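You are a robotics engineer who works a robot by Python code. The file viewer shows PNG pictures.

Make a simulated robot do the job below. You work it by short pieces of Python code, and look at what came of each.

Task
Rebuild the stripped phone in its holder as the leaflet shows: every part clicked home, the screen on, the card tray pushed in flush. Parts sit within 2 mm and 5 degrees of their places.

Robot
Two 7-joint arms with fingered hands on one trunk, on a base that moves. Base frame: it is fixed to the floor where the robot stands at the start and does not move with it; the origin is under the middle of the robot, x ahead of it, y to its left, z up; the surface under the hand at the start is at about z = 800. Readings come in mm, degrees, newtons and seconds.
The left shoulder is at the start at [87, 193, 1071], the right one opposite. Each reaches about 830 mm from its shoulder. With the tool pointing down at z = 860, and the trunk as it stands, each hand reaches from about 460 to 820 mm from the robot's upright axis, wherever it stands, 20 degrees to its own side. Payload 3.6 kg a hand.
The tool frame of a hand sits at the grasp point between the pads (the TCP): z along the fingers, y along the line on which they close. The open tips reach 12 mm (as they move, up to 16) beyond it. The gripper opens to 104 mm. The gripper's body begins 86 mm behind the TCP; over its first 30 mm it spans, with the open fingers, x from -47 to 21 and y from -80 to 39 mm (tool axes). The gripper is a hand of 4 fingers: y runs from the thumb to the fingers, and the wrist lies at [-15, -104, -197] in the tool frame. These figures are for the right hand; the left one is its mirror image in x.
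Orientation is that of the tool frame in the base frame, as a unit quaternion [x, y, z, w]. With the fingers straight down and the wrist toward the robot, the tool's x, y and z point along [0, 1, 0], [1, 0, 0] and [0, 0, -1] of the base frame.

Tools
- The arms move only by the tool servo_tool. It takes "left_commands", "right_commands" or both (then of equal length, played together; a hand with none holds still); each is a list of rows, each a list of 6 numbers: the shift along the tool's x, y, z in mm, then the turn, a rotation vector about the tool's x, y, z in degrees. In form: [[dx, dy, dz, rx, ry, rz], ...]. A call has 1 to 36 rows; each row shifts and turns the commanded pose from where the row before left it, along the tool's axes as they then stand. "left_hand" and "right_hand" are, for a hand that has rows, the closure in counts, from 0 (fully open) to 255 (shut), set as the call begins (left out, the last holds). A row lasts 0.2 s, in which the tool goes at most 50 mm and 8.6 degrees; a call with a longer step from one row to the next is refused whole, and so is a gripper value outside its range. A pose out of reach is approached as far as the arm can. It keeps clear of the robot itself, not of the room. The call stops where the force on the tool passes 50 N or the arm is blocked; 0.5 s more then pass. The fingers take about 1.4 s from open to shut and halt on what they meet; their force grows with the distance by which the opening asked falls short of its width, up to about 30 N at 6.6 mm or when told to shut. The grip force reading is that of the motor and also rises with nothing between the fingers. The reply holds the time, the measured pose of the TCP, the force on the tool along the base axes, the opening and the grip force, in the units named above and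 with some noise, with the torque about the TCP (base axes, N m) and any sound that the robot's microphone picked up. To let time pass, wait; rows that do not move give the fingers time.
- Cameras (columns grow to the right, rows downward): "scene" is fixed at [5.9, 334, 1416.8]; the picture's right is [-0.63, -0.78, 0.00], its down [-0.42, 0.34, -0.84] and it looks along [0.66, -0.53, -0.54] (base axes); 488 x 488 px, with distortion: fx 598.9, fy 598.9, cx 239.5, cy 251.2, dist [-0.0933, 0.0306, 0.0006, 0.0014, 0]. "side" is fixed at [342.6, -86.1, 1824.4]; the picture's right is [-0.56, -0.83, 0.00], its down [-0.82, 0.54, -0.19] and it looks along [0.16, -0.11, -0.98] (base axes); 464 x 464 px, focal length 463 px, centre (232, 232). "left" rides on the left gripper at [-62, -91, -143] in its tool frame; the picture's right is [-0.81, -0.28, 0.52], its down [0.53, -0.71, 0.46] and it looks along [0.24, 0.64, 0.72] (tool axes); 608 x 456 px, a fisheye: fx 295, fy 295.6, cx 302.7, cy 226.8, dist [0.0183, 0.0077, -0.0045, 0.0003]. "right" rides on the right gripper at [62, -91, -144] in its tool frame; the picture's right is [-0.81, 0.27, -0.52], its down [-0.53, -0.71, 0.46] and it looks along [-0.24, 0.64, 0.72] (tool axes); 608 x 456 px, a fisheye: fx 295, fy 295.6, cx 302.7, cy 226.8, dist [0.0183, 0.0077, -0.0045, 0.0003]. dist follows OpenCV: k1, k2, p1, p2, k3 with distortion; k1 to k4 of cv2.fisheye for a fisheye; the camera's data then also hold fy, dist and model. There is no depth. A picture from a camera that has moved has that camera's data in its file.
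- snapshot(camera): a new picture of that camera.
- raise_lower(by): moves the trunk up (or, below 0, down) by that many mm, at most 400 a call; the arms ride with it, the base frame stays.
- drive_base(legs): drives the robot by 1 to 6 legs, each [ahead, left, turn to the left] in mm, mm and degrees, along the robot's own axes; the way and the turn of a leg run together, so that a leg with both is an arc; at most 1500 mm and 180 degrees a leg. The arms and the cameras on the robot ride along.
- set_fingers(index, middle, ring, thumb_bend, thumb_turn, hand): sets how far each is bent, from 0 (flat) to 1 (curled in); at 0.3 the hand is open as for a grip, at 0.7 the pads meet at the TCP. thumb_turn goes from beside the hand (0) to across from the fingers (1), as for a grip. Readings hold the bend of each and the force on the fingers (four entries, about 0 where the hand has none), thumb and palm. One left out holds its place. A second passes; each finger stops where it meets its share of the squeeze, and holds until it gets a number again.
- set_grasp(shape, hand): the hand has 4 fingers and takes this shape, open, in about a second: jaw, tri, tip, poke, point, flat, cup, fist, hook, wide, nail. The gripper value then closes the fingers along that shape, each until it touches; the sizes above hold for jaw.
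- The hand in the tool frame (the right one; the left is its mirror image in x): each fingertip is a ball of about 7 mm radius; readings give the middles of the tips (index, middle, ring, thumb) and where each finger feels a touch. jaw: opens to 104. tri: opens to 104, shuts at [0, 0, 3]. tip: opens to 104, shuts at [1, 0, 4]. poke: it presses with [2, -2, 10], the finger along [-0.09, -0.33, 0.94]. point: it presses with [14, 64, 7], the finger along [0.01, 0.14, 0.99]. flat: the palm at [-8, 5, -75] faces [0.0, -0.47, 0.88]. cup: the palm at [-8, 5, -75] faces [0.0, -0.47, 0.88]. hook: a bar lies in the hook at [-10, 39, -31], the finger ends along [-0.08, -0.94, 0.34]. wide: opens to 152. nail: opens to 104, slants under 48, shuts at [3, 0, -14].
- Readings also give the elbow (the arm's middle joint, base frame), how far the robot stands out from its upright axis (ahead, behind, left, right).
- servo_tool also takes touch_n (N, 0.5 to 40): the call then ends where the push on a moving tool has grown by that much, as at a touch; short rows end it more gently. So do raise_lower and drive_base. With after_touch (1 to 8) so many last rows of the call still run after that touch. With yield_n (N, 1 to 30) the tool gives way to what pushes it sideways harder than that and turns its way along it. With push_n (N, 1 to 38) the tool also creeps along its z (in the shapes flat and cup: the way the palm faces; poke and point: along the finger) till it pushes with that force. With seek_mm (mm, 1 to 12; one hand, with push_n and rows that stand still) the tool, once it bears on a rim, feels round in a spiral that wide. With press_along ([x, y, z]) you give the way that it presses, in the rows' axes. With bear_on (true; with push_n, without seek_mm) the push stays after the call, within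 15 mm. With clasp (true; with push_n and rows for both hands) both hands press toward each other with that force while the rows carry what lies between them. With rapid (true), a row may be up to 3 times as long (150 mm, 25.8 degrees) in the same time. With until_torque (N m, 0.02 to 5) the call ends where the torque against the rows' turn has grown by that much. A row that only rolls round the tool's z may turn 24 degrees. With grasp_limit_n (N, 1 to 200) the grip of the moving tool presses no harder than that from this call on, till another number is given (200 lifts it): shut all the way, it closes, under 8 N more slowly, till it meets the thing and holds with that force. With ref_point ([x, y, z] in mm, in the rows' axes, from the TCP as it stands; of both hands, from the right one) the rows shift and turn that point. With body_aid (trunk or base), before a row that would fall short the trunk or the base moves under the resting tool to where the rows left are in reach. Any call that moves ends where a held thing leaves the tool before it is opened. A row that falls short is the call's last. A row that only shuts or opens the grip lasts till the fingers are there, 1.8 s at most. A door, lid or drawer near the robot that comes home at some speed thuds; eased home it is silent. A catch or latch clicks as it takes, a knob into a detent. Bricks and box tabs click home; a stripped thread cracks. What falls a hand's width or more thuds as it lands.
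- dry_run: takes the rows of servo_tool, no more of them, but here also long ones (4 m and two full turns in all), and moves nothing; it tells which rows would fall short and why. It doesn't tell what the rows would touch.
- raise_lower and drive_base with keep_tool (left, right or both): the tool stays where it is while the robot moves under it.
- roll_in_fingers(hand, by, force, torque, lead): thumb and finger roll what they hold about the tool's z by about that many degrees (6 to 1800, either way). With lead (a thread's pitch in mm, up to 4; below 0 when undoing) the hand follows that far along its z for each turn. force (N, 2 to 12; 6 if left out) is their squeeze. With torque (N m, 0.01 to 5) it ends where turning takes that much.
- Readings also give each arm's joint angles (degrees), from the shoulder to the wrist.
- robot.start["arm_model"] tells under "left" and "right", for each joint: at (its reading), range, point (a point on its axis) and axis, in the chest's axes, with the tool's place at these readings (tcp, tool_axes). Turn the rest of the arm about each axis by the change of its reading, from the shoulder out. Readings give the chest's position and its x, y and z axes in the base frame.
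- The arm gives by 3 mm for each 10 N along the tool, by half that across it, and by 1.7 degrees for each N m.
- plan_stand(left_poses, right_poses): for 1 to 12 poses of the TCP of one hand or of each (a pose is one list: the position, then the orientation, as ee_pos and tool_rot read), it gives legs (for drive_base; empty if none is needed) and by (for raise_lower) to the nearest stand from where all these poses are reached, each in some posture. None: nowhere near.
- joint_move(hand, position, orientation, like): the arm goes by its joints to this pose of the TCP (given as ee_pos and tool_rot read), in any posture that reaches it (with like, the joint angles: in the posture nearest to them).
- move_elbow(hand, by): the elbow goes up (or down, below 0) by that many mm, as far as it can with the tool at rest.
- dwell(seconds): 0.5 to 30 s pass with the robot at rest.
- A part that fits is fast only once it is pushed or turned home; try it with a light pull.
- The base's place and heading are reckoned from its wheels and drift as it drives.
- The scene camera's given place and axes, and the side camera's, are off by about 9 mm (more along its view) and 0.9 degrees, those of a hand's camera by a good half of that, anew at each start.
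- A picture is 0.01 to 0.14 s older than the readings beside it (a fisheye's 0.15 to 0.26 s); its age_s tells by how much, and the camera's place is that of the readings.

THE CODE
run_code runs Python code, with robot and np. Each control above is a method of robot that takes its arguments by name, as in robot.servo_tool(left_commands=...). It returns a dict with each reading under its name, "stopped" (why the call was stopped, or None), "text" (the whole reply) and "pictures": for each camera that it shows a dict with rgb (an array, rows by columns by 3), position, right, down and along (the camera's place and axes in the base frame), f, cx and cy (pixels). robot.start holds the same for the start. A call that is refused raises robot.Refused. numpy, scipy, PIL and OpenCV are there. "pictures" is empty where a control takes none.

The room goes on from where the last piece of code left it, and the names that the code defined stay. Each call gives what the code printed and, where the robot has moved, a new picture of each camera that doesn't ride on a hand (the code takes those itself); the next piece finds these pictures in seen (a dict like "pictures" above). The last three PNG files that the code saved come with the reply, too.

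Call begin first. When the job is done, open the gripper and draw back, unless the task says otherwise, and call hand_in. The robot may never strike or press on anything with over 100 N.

Request:
begin()

```text
The code runs in /workdir/runs/start0.
time: 0.0
left_ee_pos: [527.6, 125.0, 1112.6]
left_tool_rot: [0.707, 0.707, 0.0, -0.001]
left_wrist_force: [-0.6, 0.4, 0.0]
left_wrist_torque: [0.01, 0.0, 0.02]
left_width: 103.6
left_grasp_force: 0.0
left_shape: jaw
left_bend: [0.3, 0.3, 0.3, 0.3, 0.97]
left_finger forces: [0.0, 0.0, 0.0, 0.0, 0.0, 0.0]
left_fingertips: [[-6.5, 58.6, 2.8], [10.6, 58.6, 3.1], [28.2, 59.1, 0.3], [-0.6, -58.3, 1.9]]
left_joint angles: [130.5, 33.4, -50.2, 103.7, 68.3, -115.2, 56.3]
left_elbow: [355.2, 344.4, 1119.4]
right_ee_pos: [450.4, -382.4, 1100.6]
right_tool_rot: [0.707, 0.707, 0.001, 0.0]
right_wrist_force: [0.5, 0.2, -0.7]
right_wrist_torque: [0.0, -0.02, 0.02]
right_width: 103.5
right_grasp_force: 0.0
right_shape: jaw
right_bend: [0.3, 0.3, 0.3, 0.3, 0.97]
right_finger forces: [0.0, 0.0, 0.1, 0.0, 0.0, 0.0]
right_fingertips: [[6.2, 58.4, 2.9], [-10.3, 58.9, 4.3], [-28.3, 59.4, -0.1], [0.9, -59.0, 1.9]]
right_joint angles: [42.9, 107.8, 21.4, 107.7, 102.7, -77.8, 23.9]
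right_elbow: [94.0, -486.5, 1180.1]
trunk travel left (down, up): [-300.0, 236.0]
robot x, y, heading: [-1.2, -1.5, -0.2]
stands out: [604.0, 284.0, 422.0, 558.0]
chest position: [70.4, 0.2, 1082.2]
chest axes: [[0.8266, 0.0, -0.5628], [0.0, 1.0, 0.0], [0.5628, 0.0, 0.8266]]
at 0 s; pictures: scene, side
```

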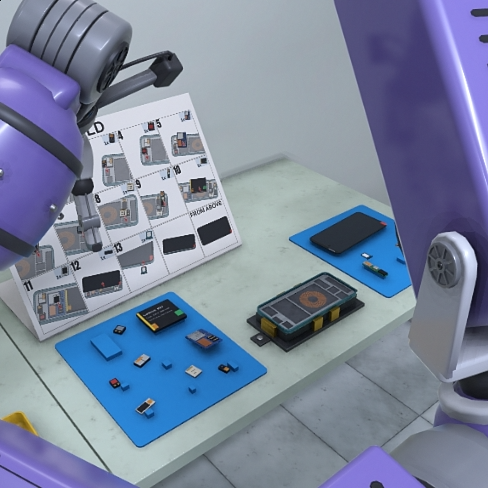

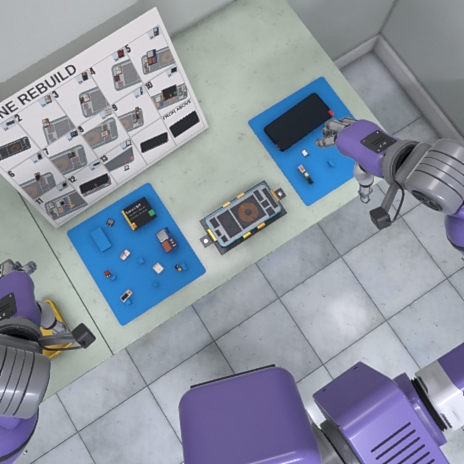

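```python
import numpy as np, cv2, json, time
from PIL import Image
print(robot.start.keys())
print(robot.start['text'])
for k,v in robot.start['pictures'].items():
    print(k, {a:(b if a!='rgb' else b.shape) for a,b in v.items()})
print(robot.start['arm_model'])
L=robot.snapshot(camera='left'); R=robot.snapshot(camera='right')
print(L['text'])
for k,v in L['pictures'].items():
    print(k, {a:(b if a!='rgb' else b.shape) for a,b in v.items()})
def save(im,name,s=2):
    im=cv2.resize(im,None,fx=s,fy=s,interpolation=cv2.INTER_CUBIC)
    Image.fromarray(im).save(name)
save(L['pictures']['left']['rgb'],'l.png');save(R['pictures']['right']['rgb'],'r.png')
save(robot.start['pictures']['side']['rgb'],'side.png',3)
```

```text
dict_keys(['stopped', 'text', 'time', 'left_ee_pos', 'left_tool_rot', 'left_wrist_force', 'left_wrist_torque', 'left_width', 'left_grasp_force', 'left_shape', 'left_bend', 'left_finger forces', 'left_fingertips', 'left_joint angles', 'left_elbow', 'right_ee_pos', 'right_tool_rot', 'right_wrist_force', 'right_wrist_torque', 'right_width', 'right_grasp_force', 'right_shape', 'right_bend', 'right_finger forces', 'right_fingertips', 'right_joint angles', 'right_elbow', 'trunk travel left (down, up)', 'robot x, y, heading', 'stands out', 'chest position', 'chest axes', 'pictures', 'arm_model'])
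time: 0.0
left_ee_pos: [527.6, 125.0, 1112.6]
left_tool_rot: [0.707, 0.707, 0.0, -0.001]
left_wrist_force: [-0.6, 0.4, 0.0]
left_wrist_torque: [0.01, 0.0, 0.02]
left_width: 103.6
left_grasp_force: 0.0
left_shape: jaw
left_bend: [0.3, 0.3, 0.3, 0.3, 0.97]
left_finger forces: [0.0, 0.0, 0.0, 0.0, 0.0, 0.0]
left_fingertips: [[-6.5, 58.6, 2.8], [10.6, 58.6, 3.1], [28.2, 59.1, 0.3], [-0.6, -58.3, 1.9]]
left_joint angles: [130.5, 33.4, -50.2, 103.7, 68.3, -115.2, 56.3]
left_elbow: [355.2, 344.4, 1119.4]
right_ee_pos: [450.4, -382.4, 1100.6]
right_tool_rot: [0.707, 0.707, 0.001, 0.0]
right_wrist_force: [0.5, 0.2, -0.7]
right_wrist_torque: [0.0, -0.02, 0.02]
right_width: 103.5
right_grasp_force: 0.0
right_shape: jaw
right_bend: [0.3, 0.3, 0.3, 0.3, 0.97]
right_finger forces: [0.0, 0.0, 0.1, 0.0, 0.0, 0.0]
right_fingertips: [[6.2, 58.4, 2.9], [-10.3, 58.9, 4.3], [-28.3, 59.4, -0.1], [0.9, -59.0, 1.9]]
right_joint angles: [42.9, 107.8, 21.4, 107.7, 102.7, -77.8, 23.9]
right_elbow: [94.0, -486.5, 1180.1]
trunk travel left (down, up): [-300.0, 236.0]
robot x, y, heading: [-1.2, -1.5, -0.2]
stands out: [604.0, 284.0, 422.0, 558.0]
chest position: [70.4, 0.2, 1082.2]
chest axes: [[0.8266, 0.0, -0.5628], [0.0, 1.0, 0.0], [0.5628, 0.0, 0.8266]]
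scene {'position': array([   5.9,  334. , 1416.8]), 'right': array([-0.6267, -0.7792,  0.    ]), 'down': array([-0.4201,  0.3379, -0.8422]), 'along': array([ 0.6563, -0.5278, -0.5391]), 'f': 598.9, 'cx': 239.5, 'cy': 251.2, 'fy': 598.9, 'dist': array([-0.0933,  0.0306,  0.0006,  0.0014,  0.    ]), 'model': 'radial', 'age_s': 0.085, 'rgb': (488, 488, 3)}
right {'position': array([ 359.6, -320.1, 1245.5]), 'right': array([ 0.2759, -0.8097,  0.518 ]), 'down': array([-0.7127, -0.5339, -0.4551]), 'along': array([ 0.645 , -0.2436, -0.7244]), 'f': 295.0, 'cx': 302.7, 'cy': 226.8, 'fy': 295.6, 'dist': array([ 0.0183,  0.0077, -0.0045,  0.0003]), 'model': 'fisheye', 'age_s': 0.191, 'rgb': (456, 608, 3)}
left {'position': array([ 435.7,   63.6, 1256.5]), 'right': array([-0.2748, -0.8103, -0.5177]), 'down': array([-0.713 ,  0.5329, -0.4557]), 'along': array([ 0.645 ,  0.2438, -0.7242]), 'f': 295.0, 'cx': 302.7, 'cy': 226.8, 'fy': 295.6, 'dist': array([ 0.0183,  0.0077, -0.0045,  0.0003]), 'model': 'fisheye', 'age_s': 0.216, 'rgb': (456, 608, 3)}
side {'position': array([ 342.6,  -86.1, 1824.4]), 'right': array([-0.555 , -0.8318,  0.    ]), 'down': array([-0.8165,  0.5447, -0.1915]), 'along': array([ 0.1593, -0.1063, -0.9815]), 'f': 463.0, 'cx': 232.0, 'cy': 232.0, 'age_s': 0.063, 'rgb': (464, 464, 3)}
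{'left': {'at': [130.54, 33.45, -50.2, 103.66, 68.27, -115.17, 56.32], 'range': [[-66.0, 170.0], [-23.0, 147.0], [-147.0, 147.0], [2.0, 144.0], [-164.0, 164.0], [-115.0, 115.0], [-172.0, 172.0]], 'point': [[20.0, 124.6, 0.0], [20.0, 192.6, 0.0], [79.3, 244.2, 50.8], [215.1, 345.9, 191.4], [210.1, 287.7, 268.4], [162.9, 140.2, 388.3], [215.0, 140.2, 370.6]], 'axis': [[0.0, -1.0, 0.0], [-0.65, 0.0, 0.7599], [-0.634, -0.5512, -0.5424], [0.7675, -0.534, -0.3545], [0.2413, 0.7531, -0.612], [-0.2675, -0.5546, -0.7879], [-0.9469, 0.0, 0.3215]], 'slides': [False, False, False, False, False, False, False], 'tcp': [360.2, 125.2, 284.0], 'tool_axes': [[0.0, 1.0, -0.0001], [0.8266, 0.0, 0.5628], [0.5628, 0.0, -0.8266]]}, 'right': {'at': [42.93, 107.84, 21.44, 107.71, 102.74, -77.81, 23.93], 'range': [[-66.0, 170.0], [-23.0, 147.0], [-147.0, 147.0], [2.0, 144.0], [-164.0, 164.0], [-115.0, 115.0], [-172.0, 172.0]], 'point': [[20.0, -124.6, 0.0], [20.0, -192.6, 0.0], [0.5, -281.7, 21.0], [-32.1, -486.3, 95.9], [10.9, -475.3, 181.8], [106.3, -397.7, 334.2], [158.4, -397.7, 316.5]], 'axis': [[0.0, -1.0, 0.0], [-0.7322, 0.0, -0.681], [-0.2087, -0.9519, 0.2244], [-0.871, 0.2852, 0.3999], [0.4871, 0.3962, 0.7783], [0.1301, -0.9141, 0.384], [0.947, -0.0002, -0.3213]], 'slides': [False, False, False, False, False, False, False], 'tcp': [303.6, -382.7, 230.0], 'tool_axes': [[0.0003, 1.0, 0.0002], [0.8265, -0.0004, 0.5629], [0.5629, 0.0, -0.8265]]}}
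taken
left {'position': array([ 435.7,   63.6, 1256.5]), 'right': array([-0.2748, -0.8103, -0.5177]), 'down': array([-0.713 ,  0.5329, -0.4557]), 'along': array([ 0.645 ,  0.2438, -0.7242]), 'f': 295.0, 'cx': 302.7, 'cy': 226.8, 'fy': 295.6, 'dist': array([ 0.0183,  0.0077, -0.0045,  0.0003]), 'model': 'fisheye', 'age_s': 0.216, 'rgb': (456, 608, 3)}
at 0 s; pictures: l.png, r.png, side.png
```

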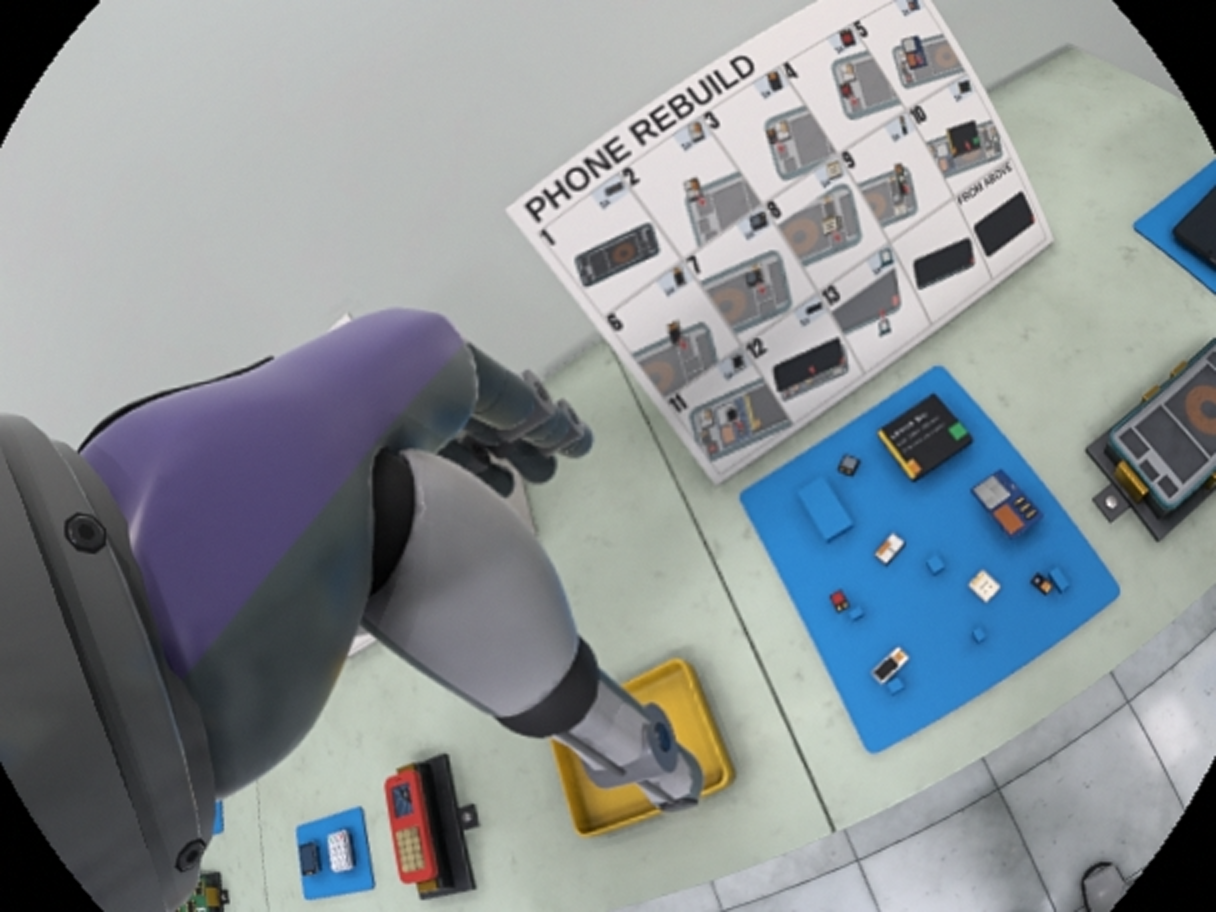

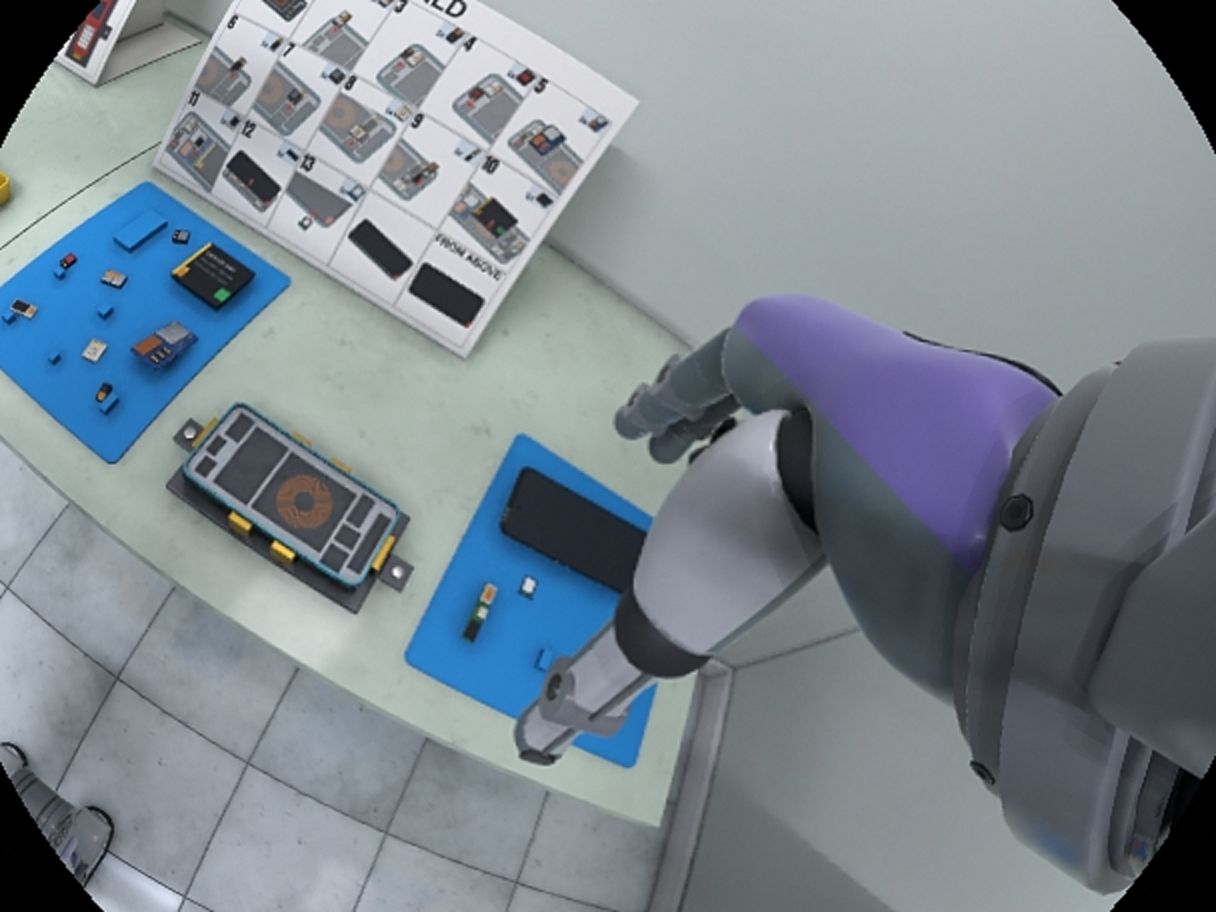

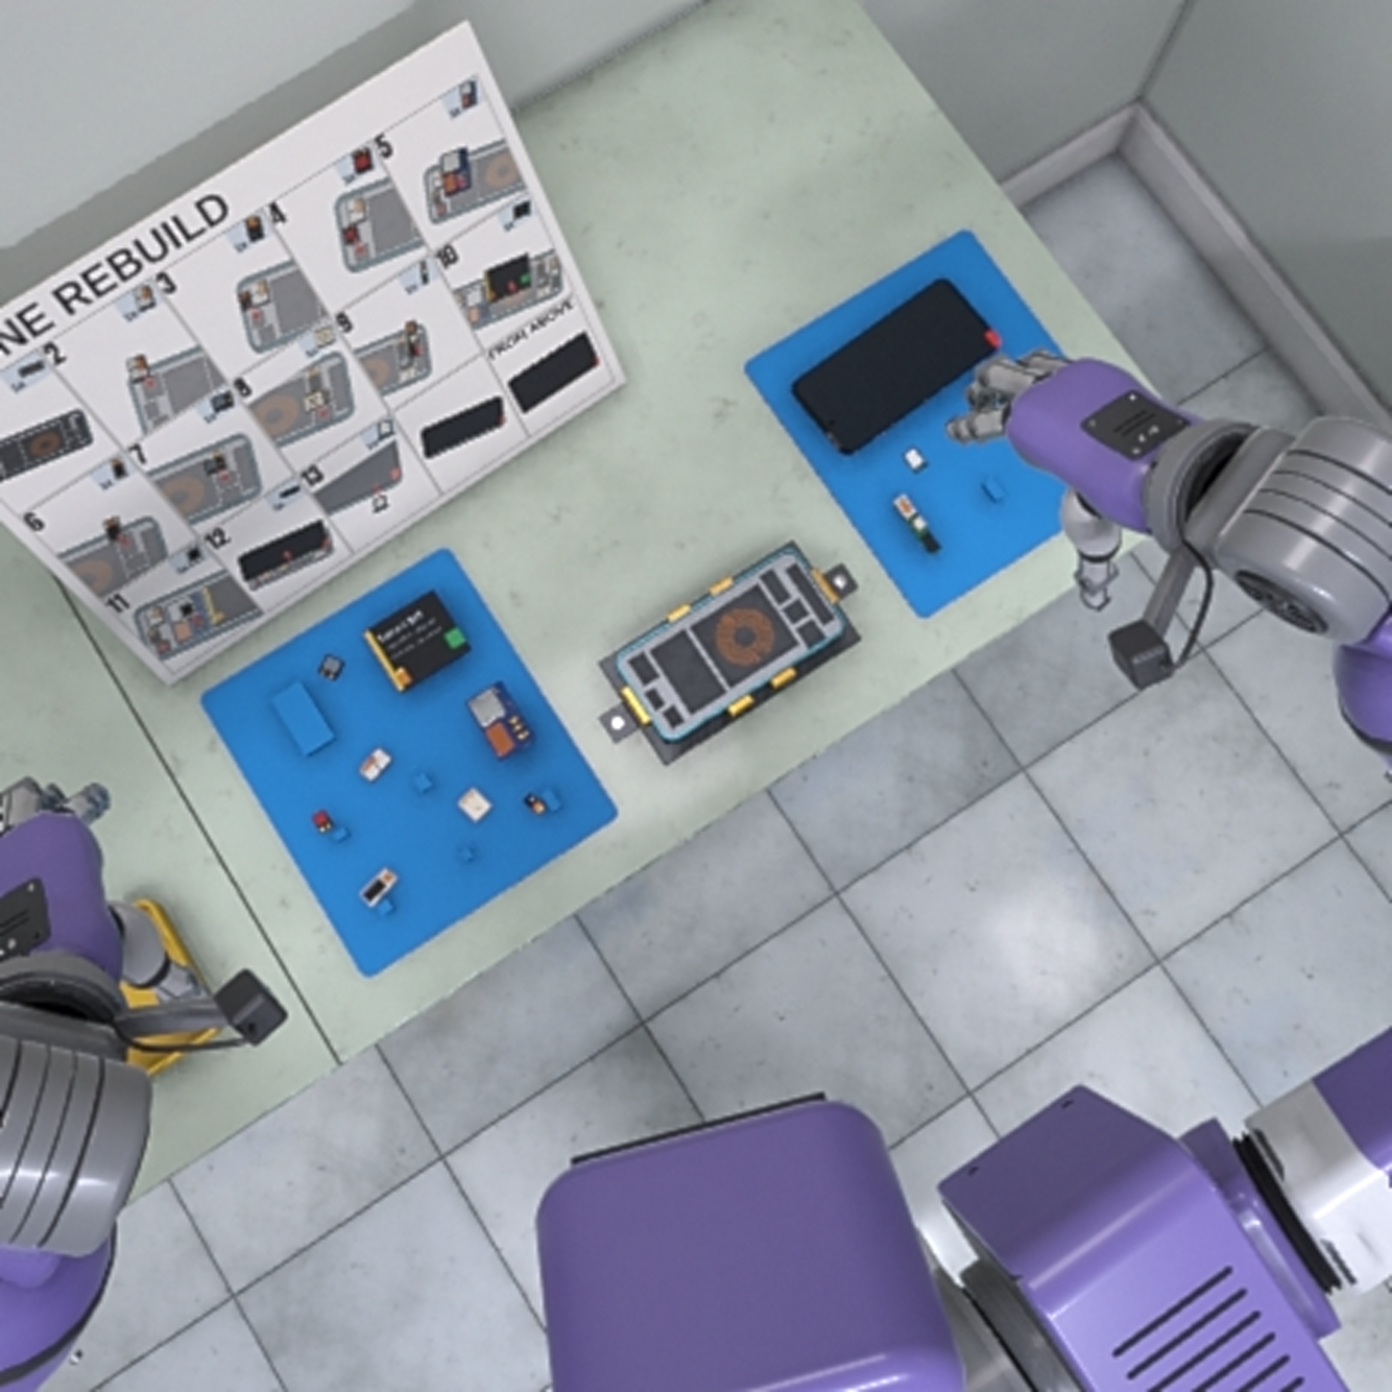

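```python
from scipy.spatial.transform import Rotation as Rot, Slerp
from scipy.optimize import least_squares
np.set_printoptions(precision=2,suppress=True,linewidth=160)
import os
print(os.getcwd())
def camR(c):
    M=np.array([c['right'],c['down'],c['along']],float).T
    U,_,Vt=np.linalg.svd(M); return U@Vt
def proj(c,P):
    P=np.asarray(P,float); sh=P.shape[:-1]
    q=(P.reshape(-1,3)-c['position'])@camR(c)
    fx=c['f'];fy=c.get('fy',fx); m=c.get('model')
    if m=='fisheye':
        r=np.hypot(q[:,0],q[:,1]); th=np.arctan2(r,q[:,2]); k=c['dist']
        td=th*(1+k[0]*th**2+k[1]*th**4+k[2]*th**6+k[3]*th**8)
        s=td/np.maximum(r,1e-9); x=q[:,0]*s;y=q[:,1]*s
    else:
        x=q[:,0]/q[:,2];y=q[:,1]/q[:,2]
        if m=='radial':
            k1,k2,p1,p2,k3=c['dist']; r2=x*x+y*y; d=1+k1*r2+k2*r2**2+k3*r2**3
            x,y=x*d+2*p1*x*y+p2*(r2+2*x*x), y*d+p1*(r2+2*y*y)+2*p2*x*y
    return np.stack([fx*x+c['cx'],fy*y+c['cy']],-1).reshape(sh+(2,))
def ray(c,uv):
    uv=np.asarray(uv,float).reshape(-1,2)
    fx=c['f'];fy=c.get('fy',fx); m=c.get('model')
    x=(uv[:,0]-c['cx'])/fx;y=(uv[:,1]-c['cy'])/fy
    if m=='fisheye':
        td=np.hypot(x,y); th=td.copy(); k=c['dist']
        for i in range(20): th=td/(1+k[0]*th**2+k[1]*th**4+k[2]*th**6+k[3]*th**8)
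        s=np.sin(th)/np.maximum(td,1e-9); d=np.stack([x*s,y*s,np.cos(th)],-1)
    else:
        if m=='radial':
            K=np.array([[fx,0,c['cx']],[0,fy,c['cy']],[0,0,1]])
            u=cv2.undistortPoints(uv.reshape(-1,1,2),K,np.array(c['dist'],float)).reshape(-1,2); x,y=u[:,0],u[:,1]
        d=np.stack([x,y,np.ones_like(x)],-1); d/=np.linalg.norm(d,axis=1,keepdims=True)
    return d@camR(c).T
def onz(c,uv,z):
    d=ray(c,uv); t=(z-c['position'][2])/d[:,2]
    return (c['position']+d*t[:,None]).squeeze()
def tri(obs):
    A=np.zeros((3,3));b=np.zeros(3)
    for c,uv in obs:
        d=ray(c,uv)[0]; M=np.eye(3)-np.outer(d,d); A+=M;b+=M@c['position']
    P=np.linalg.solve(A,b)
    return P,[float(np.linalg.norm(proj(c,P)-uv)) for c,uv in obs]
def warp(c,O,U,V,w,h,s,interp=cv2.INTER_CUBIC):
    jj,ii=np.meshgrid(np.arange(int(w*s)),np.arange(int(h*s)))
    P=np.asarray(O,float)+jj[...,None]/s*np.asarray(U,float)+ii[...,None]/s*np.asarray(V,float)
    uv=proj(c,P).astype(np.float32)
    return cv2.remap(c['rgb'],uv[...,0],uv[...,1],interp)
def top(c,x0,x1,y0,y1,z,s,grid=10,lines=False):
    # picture: right = -y, down = -x
    im=warp(c,[x1,y1,z],[0,-1,0],[-1,0,0],y1-y0,x1-x0,s).copy()
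    if grid:
        for x in np.arange(np.ceil(x0/grid)*grid,x1+.01,grid):
            r=int(round((x1-x)*s)); cv2.line(im,(0,r),(im.shape[1] if lines else 8,r),(255,255,0),1); cv2.putText(im,str(int(x)),(9,r+4),0,0.4,(255,255,0),1)
        for y in np.arange(np.ceil(y0/grid)*grid,y1+.01,grid):
            r=int(round((y1-y)*s)); cv2.line(im,(r,0),(r,im.shape[0] if lines else 8),(255,255,0),1); cv2.putText(im,str(int(y)),(r-14,20),0,0.4,(255,255,0),1)
    return im
P0=robot.start['pictures']
cl,cr,cs,cc=P0['left'],P0['right'],P0['side'],P0['scene']
# leaflet corners
for name,obs in dict(
 TR=[(cr,(637/2,102/2)),(cs,(466/3,21/3)),(cc,(189,93))],
 BR=[(cl,(1053/2,241/2)),(cr,(466/2,358/2)),(cs,(626/3,382/3)),(cc,(241,245))],
 BL=[(cl,(716/2,484/2)),(cr,(152/2,168/2)),(cs,(168/3,686/3)),(cc,(41,341))],
 matL=[(cl,(940/2,364/2)),(cr,(292/2,281/2)),(cs,(449/3,546/3))],
 screwL=[(cl,(1111/2,502/2)),(cr,(190/2,433/2)),(cs,(617/3,722/3)),(cc,(260,338))],
 screwR=[(cr,(397/2,573/2)),(cs,(840/3,581/3))]).items():
    print(name,*tri(obs))
save(top(cs,380,800,-520,180,800,2,grid=50),'top.png',1)
```

```text
/workdir/runs/start0
TR [ 908.91 -284.39 1061.29] [2.5141522143992656, 4.99363896351674, 6.616628049556201]
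BR [ 755.2  -290.14  803.06] [2.7002376384267572, 3.27587100609152, 3.1666833550132503, 7.40047433128051]
BL [743.1  130.46 794.87] [2.199200521719695, 1.5301545400798737, 2.2670244256532386, 5.792270311229892]
matL [ 714.41 -106.82  799.56] [0.9358785061808628, 2.4470134768659864, 1.476210227683246]
screwL [ 528.23 -138.13  804.85] [4.336772694141748, 3.624957018128711, 1.8460070859409, 6.055967547192701]
screwR [ 524.62 -340.49  806.63] [3.211632563715778, 2.228297522257817]
at 0 s; pictures: top.png
```

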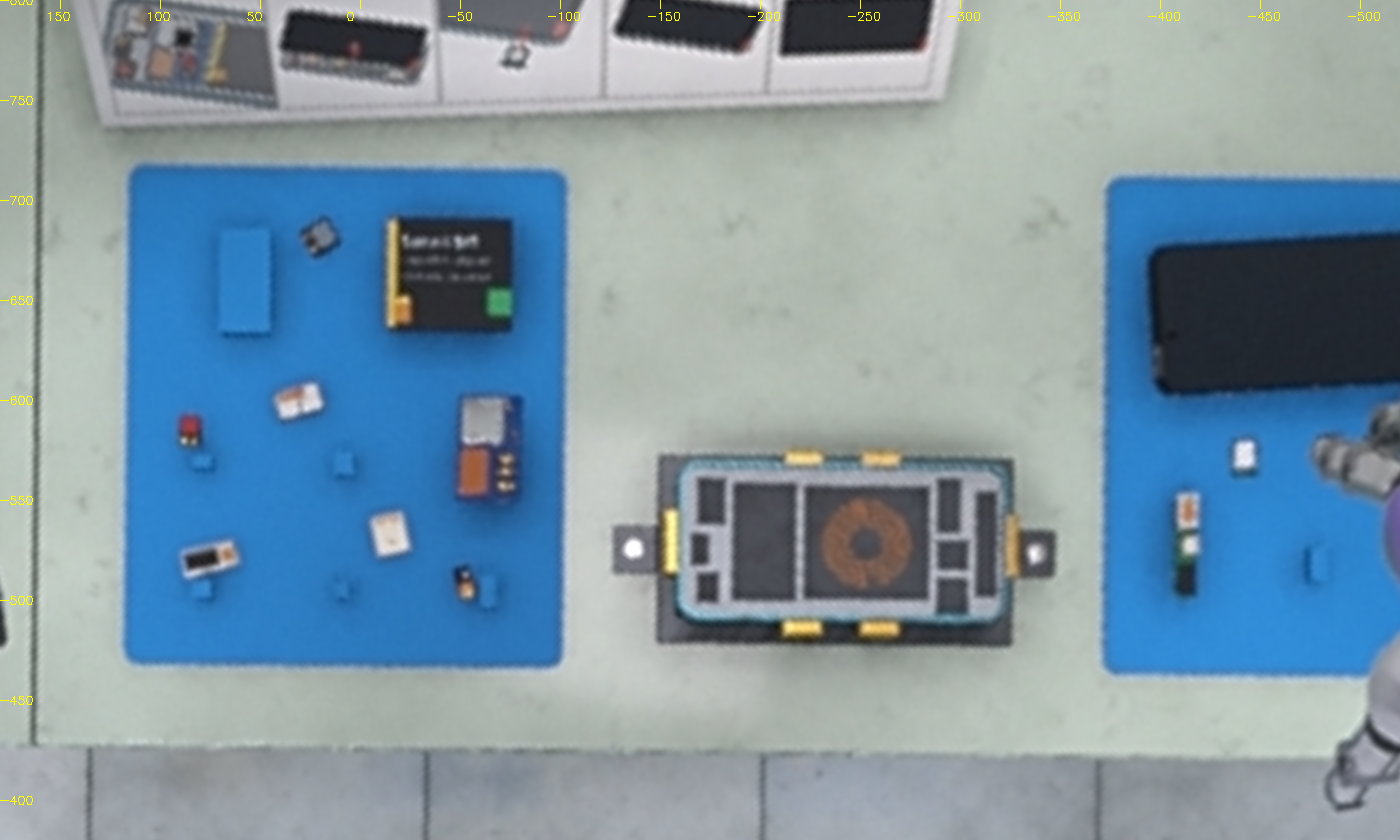

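```python
S=dict(robot.start)
LOG=[]
def upd(r):
    global S
    S.update({k:v for k,v in r.items() if k not in('pictures',)})
    LOG.append({k:v for k,v in r.items() if k!='pictures'})
    return r
def pose(h): return np.array(S[h+'_ee_pos'],float), Rot.from_quat(S[h+'_tool_rot'])
R0=Rot.from_matrix(np.array([[0,1,0],[1,0,0],[0,0,-1]],float).T)
def ori(yaw=0,pitch=0,roll=0):
    # yaw about base z; pitch>0 tips the fingers forward (+tool y); roll about tool y
    return Rot.from_euler('z',yaw,degrees=True)*R0*Rot.from_euler('x',-pitch,degrees=True)*Rot.from_euler('y',roll,degrees=True)
def mkrows(p0,r0,p1,r1,step=40,astep=7.5,n=None):
    ang=np.degrees((r0.inv()*r1).magnitude()); d=np.linalg.norm(p1-p0)
    if n is None: n=max(1,int(np.ceil(max(d/step,ang/astep))))
    rv=(r0.inv()*r1).as_rotvec()/n; rows=[]; r=r0
    for i in range(n):
        rows.append(list(r.inv().apply((p1-p0)/n))+list(np.degrees(rv))); r=r*Rot.from_rotvec(rv)
    return [[float(x) for x in row] for row in rows]
KNOWN=('time','left_','right_','trunk travel','robot x','stands out','chest')
def extra(r): return [l for l in r['text'].split('\n') if not l.startswith(KNOWN)]
def rep(h,r=None):
    p,q=pose(h); e=(q*R0.inv()).as_euler('zyx',degrees=True)
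    print(h,'t',S['time'],'p',p,'eul',e.round(1),'F',S[h+'_wrist_force'],'w',S[h+'_width'],'g',S[h+'_grasp_force'],'stop',S['stopped'],extra(r) if r else '')
def servo(h,rows,grip=None,**kw):
    a={h+'_commands':rows}
    if grip is not None: a[h+'_hand']=int(grip)
    return upd(robot.servo_tool(**a,**kw))
def dry(h,p1,r1):
    p0,r0=pose(h); rows=mkrows(p0,r0,np.array(p1,float),r1)
    return robot.dry_run(**{h+'_commands':rows})['text']
def move(h,p1,r1=None,step=40,astep=7.5,quiet=False,**kw):
    p0,r0=pose(h); r1=r0 if r1 is None else r1
    rows=mkrows(p0,r0,np.array(p1,float),r1,step,astep)
    while rows:
        r=servo(h,rows[:36],**kw); rows=rows[36:]
        if r['stopped']: break
    if not quiet: rep(h,r)
    return r
SH={}
def snap(cam,name=None):
    c=robot.snapshot(camera=cam)['pictures'][cam]
    c=dict(c)
    if cam in('left','right'): c['tp'],c['tr']=pose(cam); c['cam']=cam; c['tips']=np.array(S[cam+'_fingertips']); c['q']=S[cam+'_joint angles']
    if name: SH[name]=c
    return c
print(dry('right',[640,-300,960],ori(0)))
print(dry('right',[680,-300,1000],ori(-30,15)))
print(dry('left',[680,100,1000],ori(30,15)))
```

```text
every row is in reach
right fingertips at the last pose, as now bent (base frame): [[698.0, -294.0, 957.0], [699.0, -311.0, 956.0], [699.0, -328.0, 960.0], [581.0, -300.0, 958.0]]
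every row is in reach
right fingertips at the last pose, as now bent (base frame): [[732.0, -324.0, 1012.0], [725.0, -339.0, 1012.0], [715.0, -353.0, 1015.0], [631.0, -272.0, 983.0]]
every row is in reach
left fingertips at the last pose, as now bent (base frame): [[732.0, 123.0, 1014.0], [725.0, 139.0, 1013.0], [716.0, 153.0, 1017.0], [631.0, 72.0, 984.0]]
at 0 s; pictures: scene, side
```

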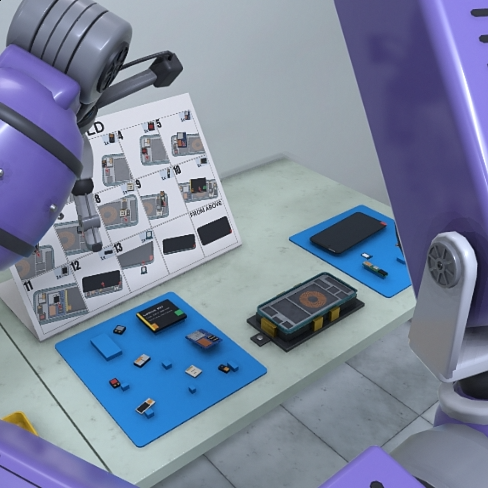

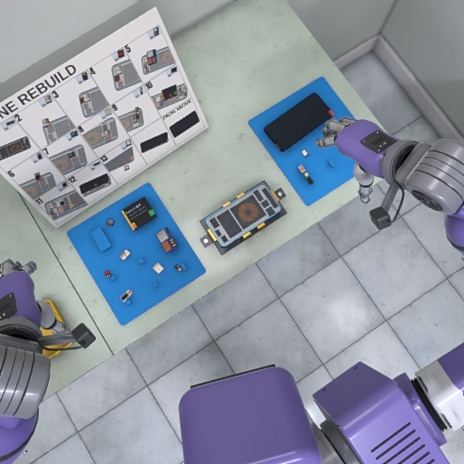

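```python
r=move('right',[660,-200,920],ori(-20))
c=snap('right','leaf0')
save(c['rgb'],'r.png')
LBL=np.array([743,130.5,799.]);LBR=np.array([755,-290,799.]);LTR=np.array([909,-285,1061.])
LU=(LBR-LBL)/np.linalg.norm(LBR-LBL); LV=LBR-LTR; LV-=LU*(LV@LU); LH=np.linalg.norm(LV); LV/=LH
LO=LBL-LV*LH; LN=np.cross(LU,LV); print(LO,LU,LV,LN,LH)
save(warp(c,LO,LU,LV,425,305,3.5),'leaf.png',1)
```

```text
right t 2.5 p [ 660.5 -197.5  922.4] eul [-20.    0.   -0.2] F [-0.2, -0.1, 0.2] w 103.8 g 0.0 stop None ["right joints allow a turn about the tool's z of: [20.0, -90.0]"]
[ 897.02  134.9  1061.  ] [ 0.03 -1.    0.  ] [-0.51 -0.01 -0.86] [ 0.86  0.02 -0.51] 303.94840679375
at 2 s; pictures: scene, side, r.png, leaf.png
```

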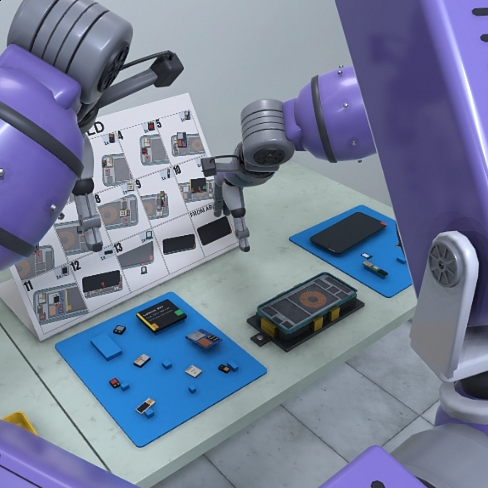

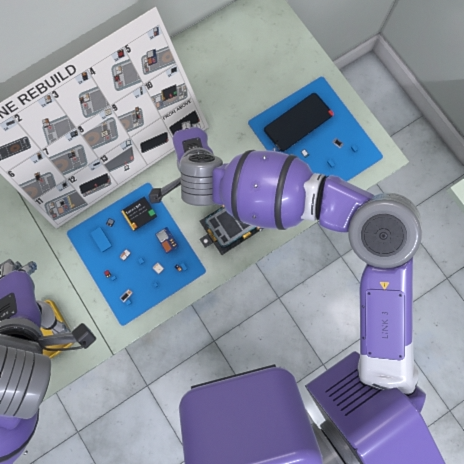

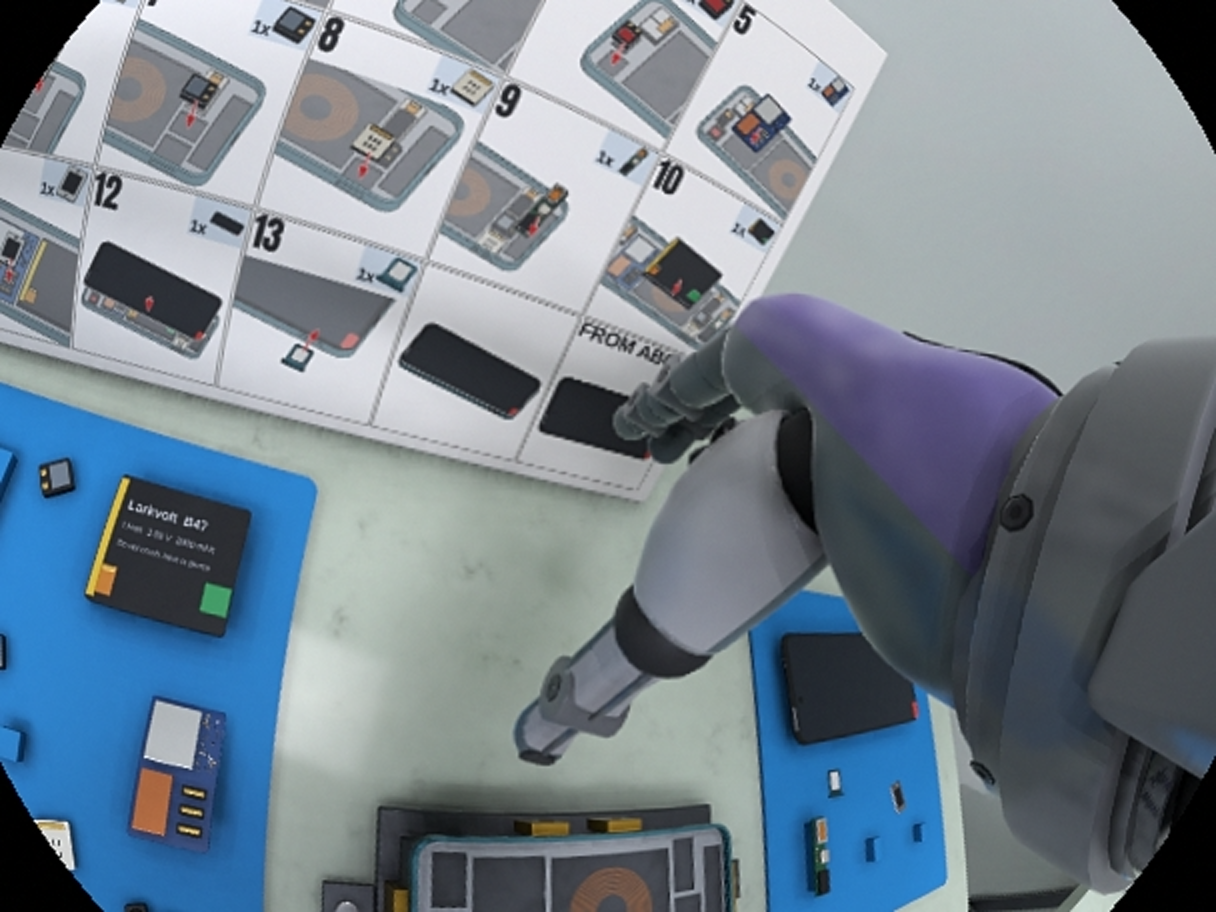

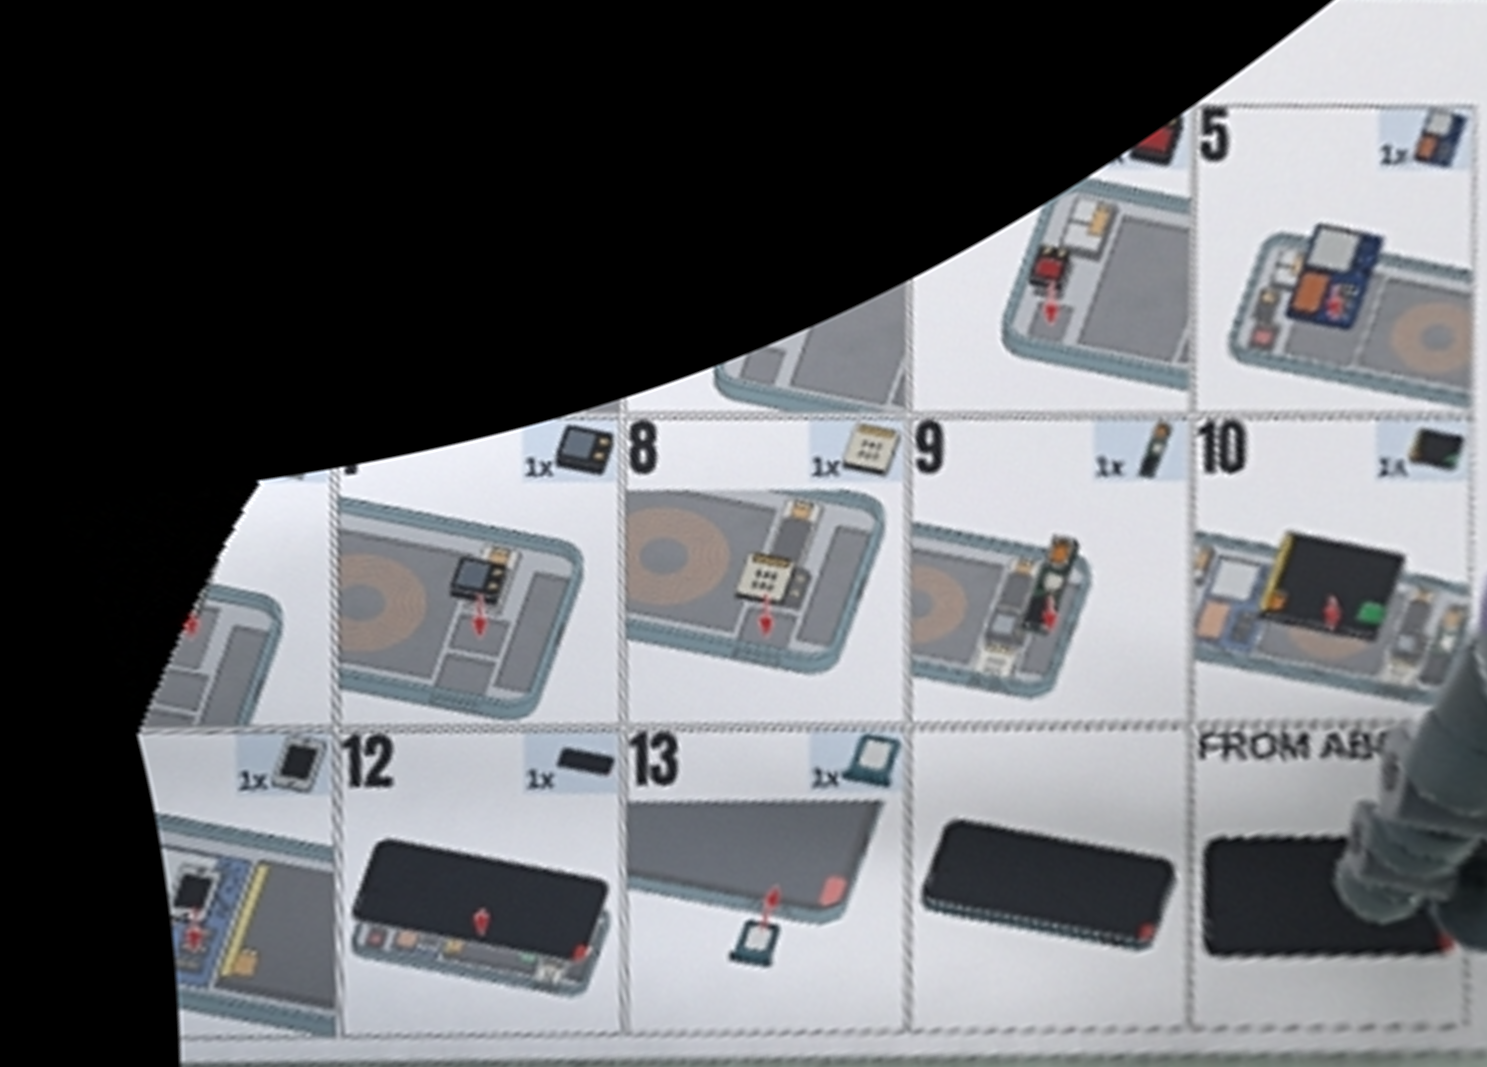

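```python
print(dry('left',[710,110,960],ori(20,15)))
r=move('left',[710,110,960],ori(20,15))
c=snap('left','leaf1')
save(c['rgb'],'l.png')
save(warp(c,LO,LU,LV,300,305,4.5),'leaf.png',1)
print(S['left_joint angles'],S['right_joint angles'])
```

```text
every row is in reach
left fingertips at the last pose, as now bent (base frame): [[766.0, 124.0, 974.0], [761.0, 140.0, 973.0], [755.0, 156.0, 977.0], [657.0, 91.0, 944.0]]
left t 4.2 p [706.  110.  961.8] eul [ 20.8 -13.9   5.1] F [0.1, 0.3, -0.6] w 103.6 g 0.1 stop None ["left joints allow a turn about the tool's z of: [110.0, -70.0]"]
[123.2, 24.3, -77.6, 82.3, 37.1, -87.9, 73.3] [-25.7, 146.7, 52.8, 87.8, 78.6, -60.2, 77.9]
at 4 s; pictures: scene, side, l.png, leaf.png
```

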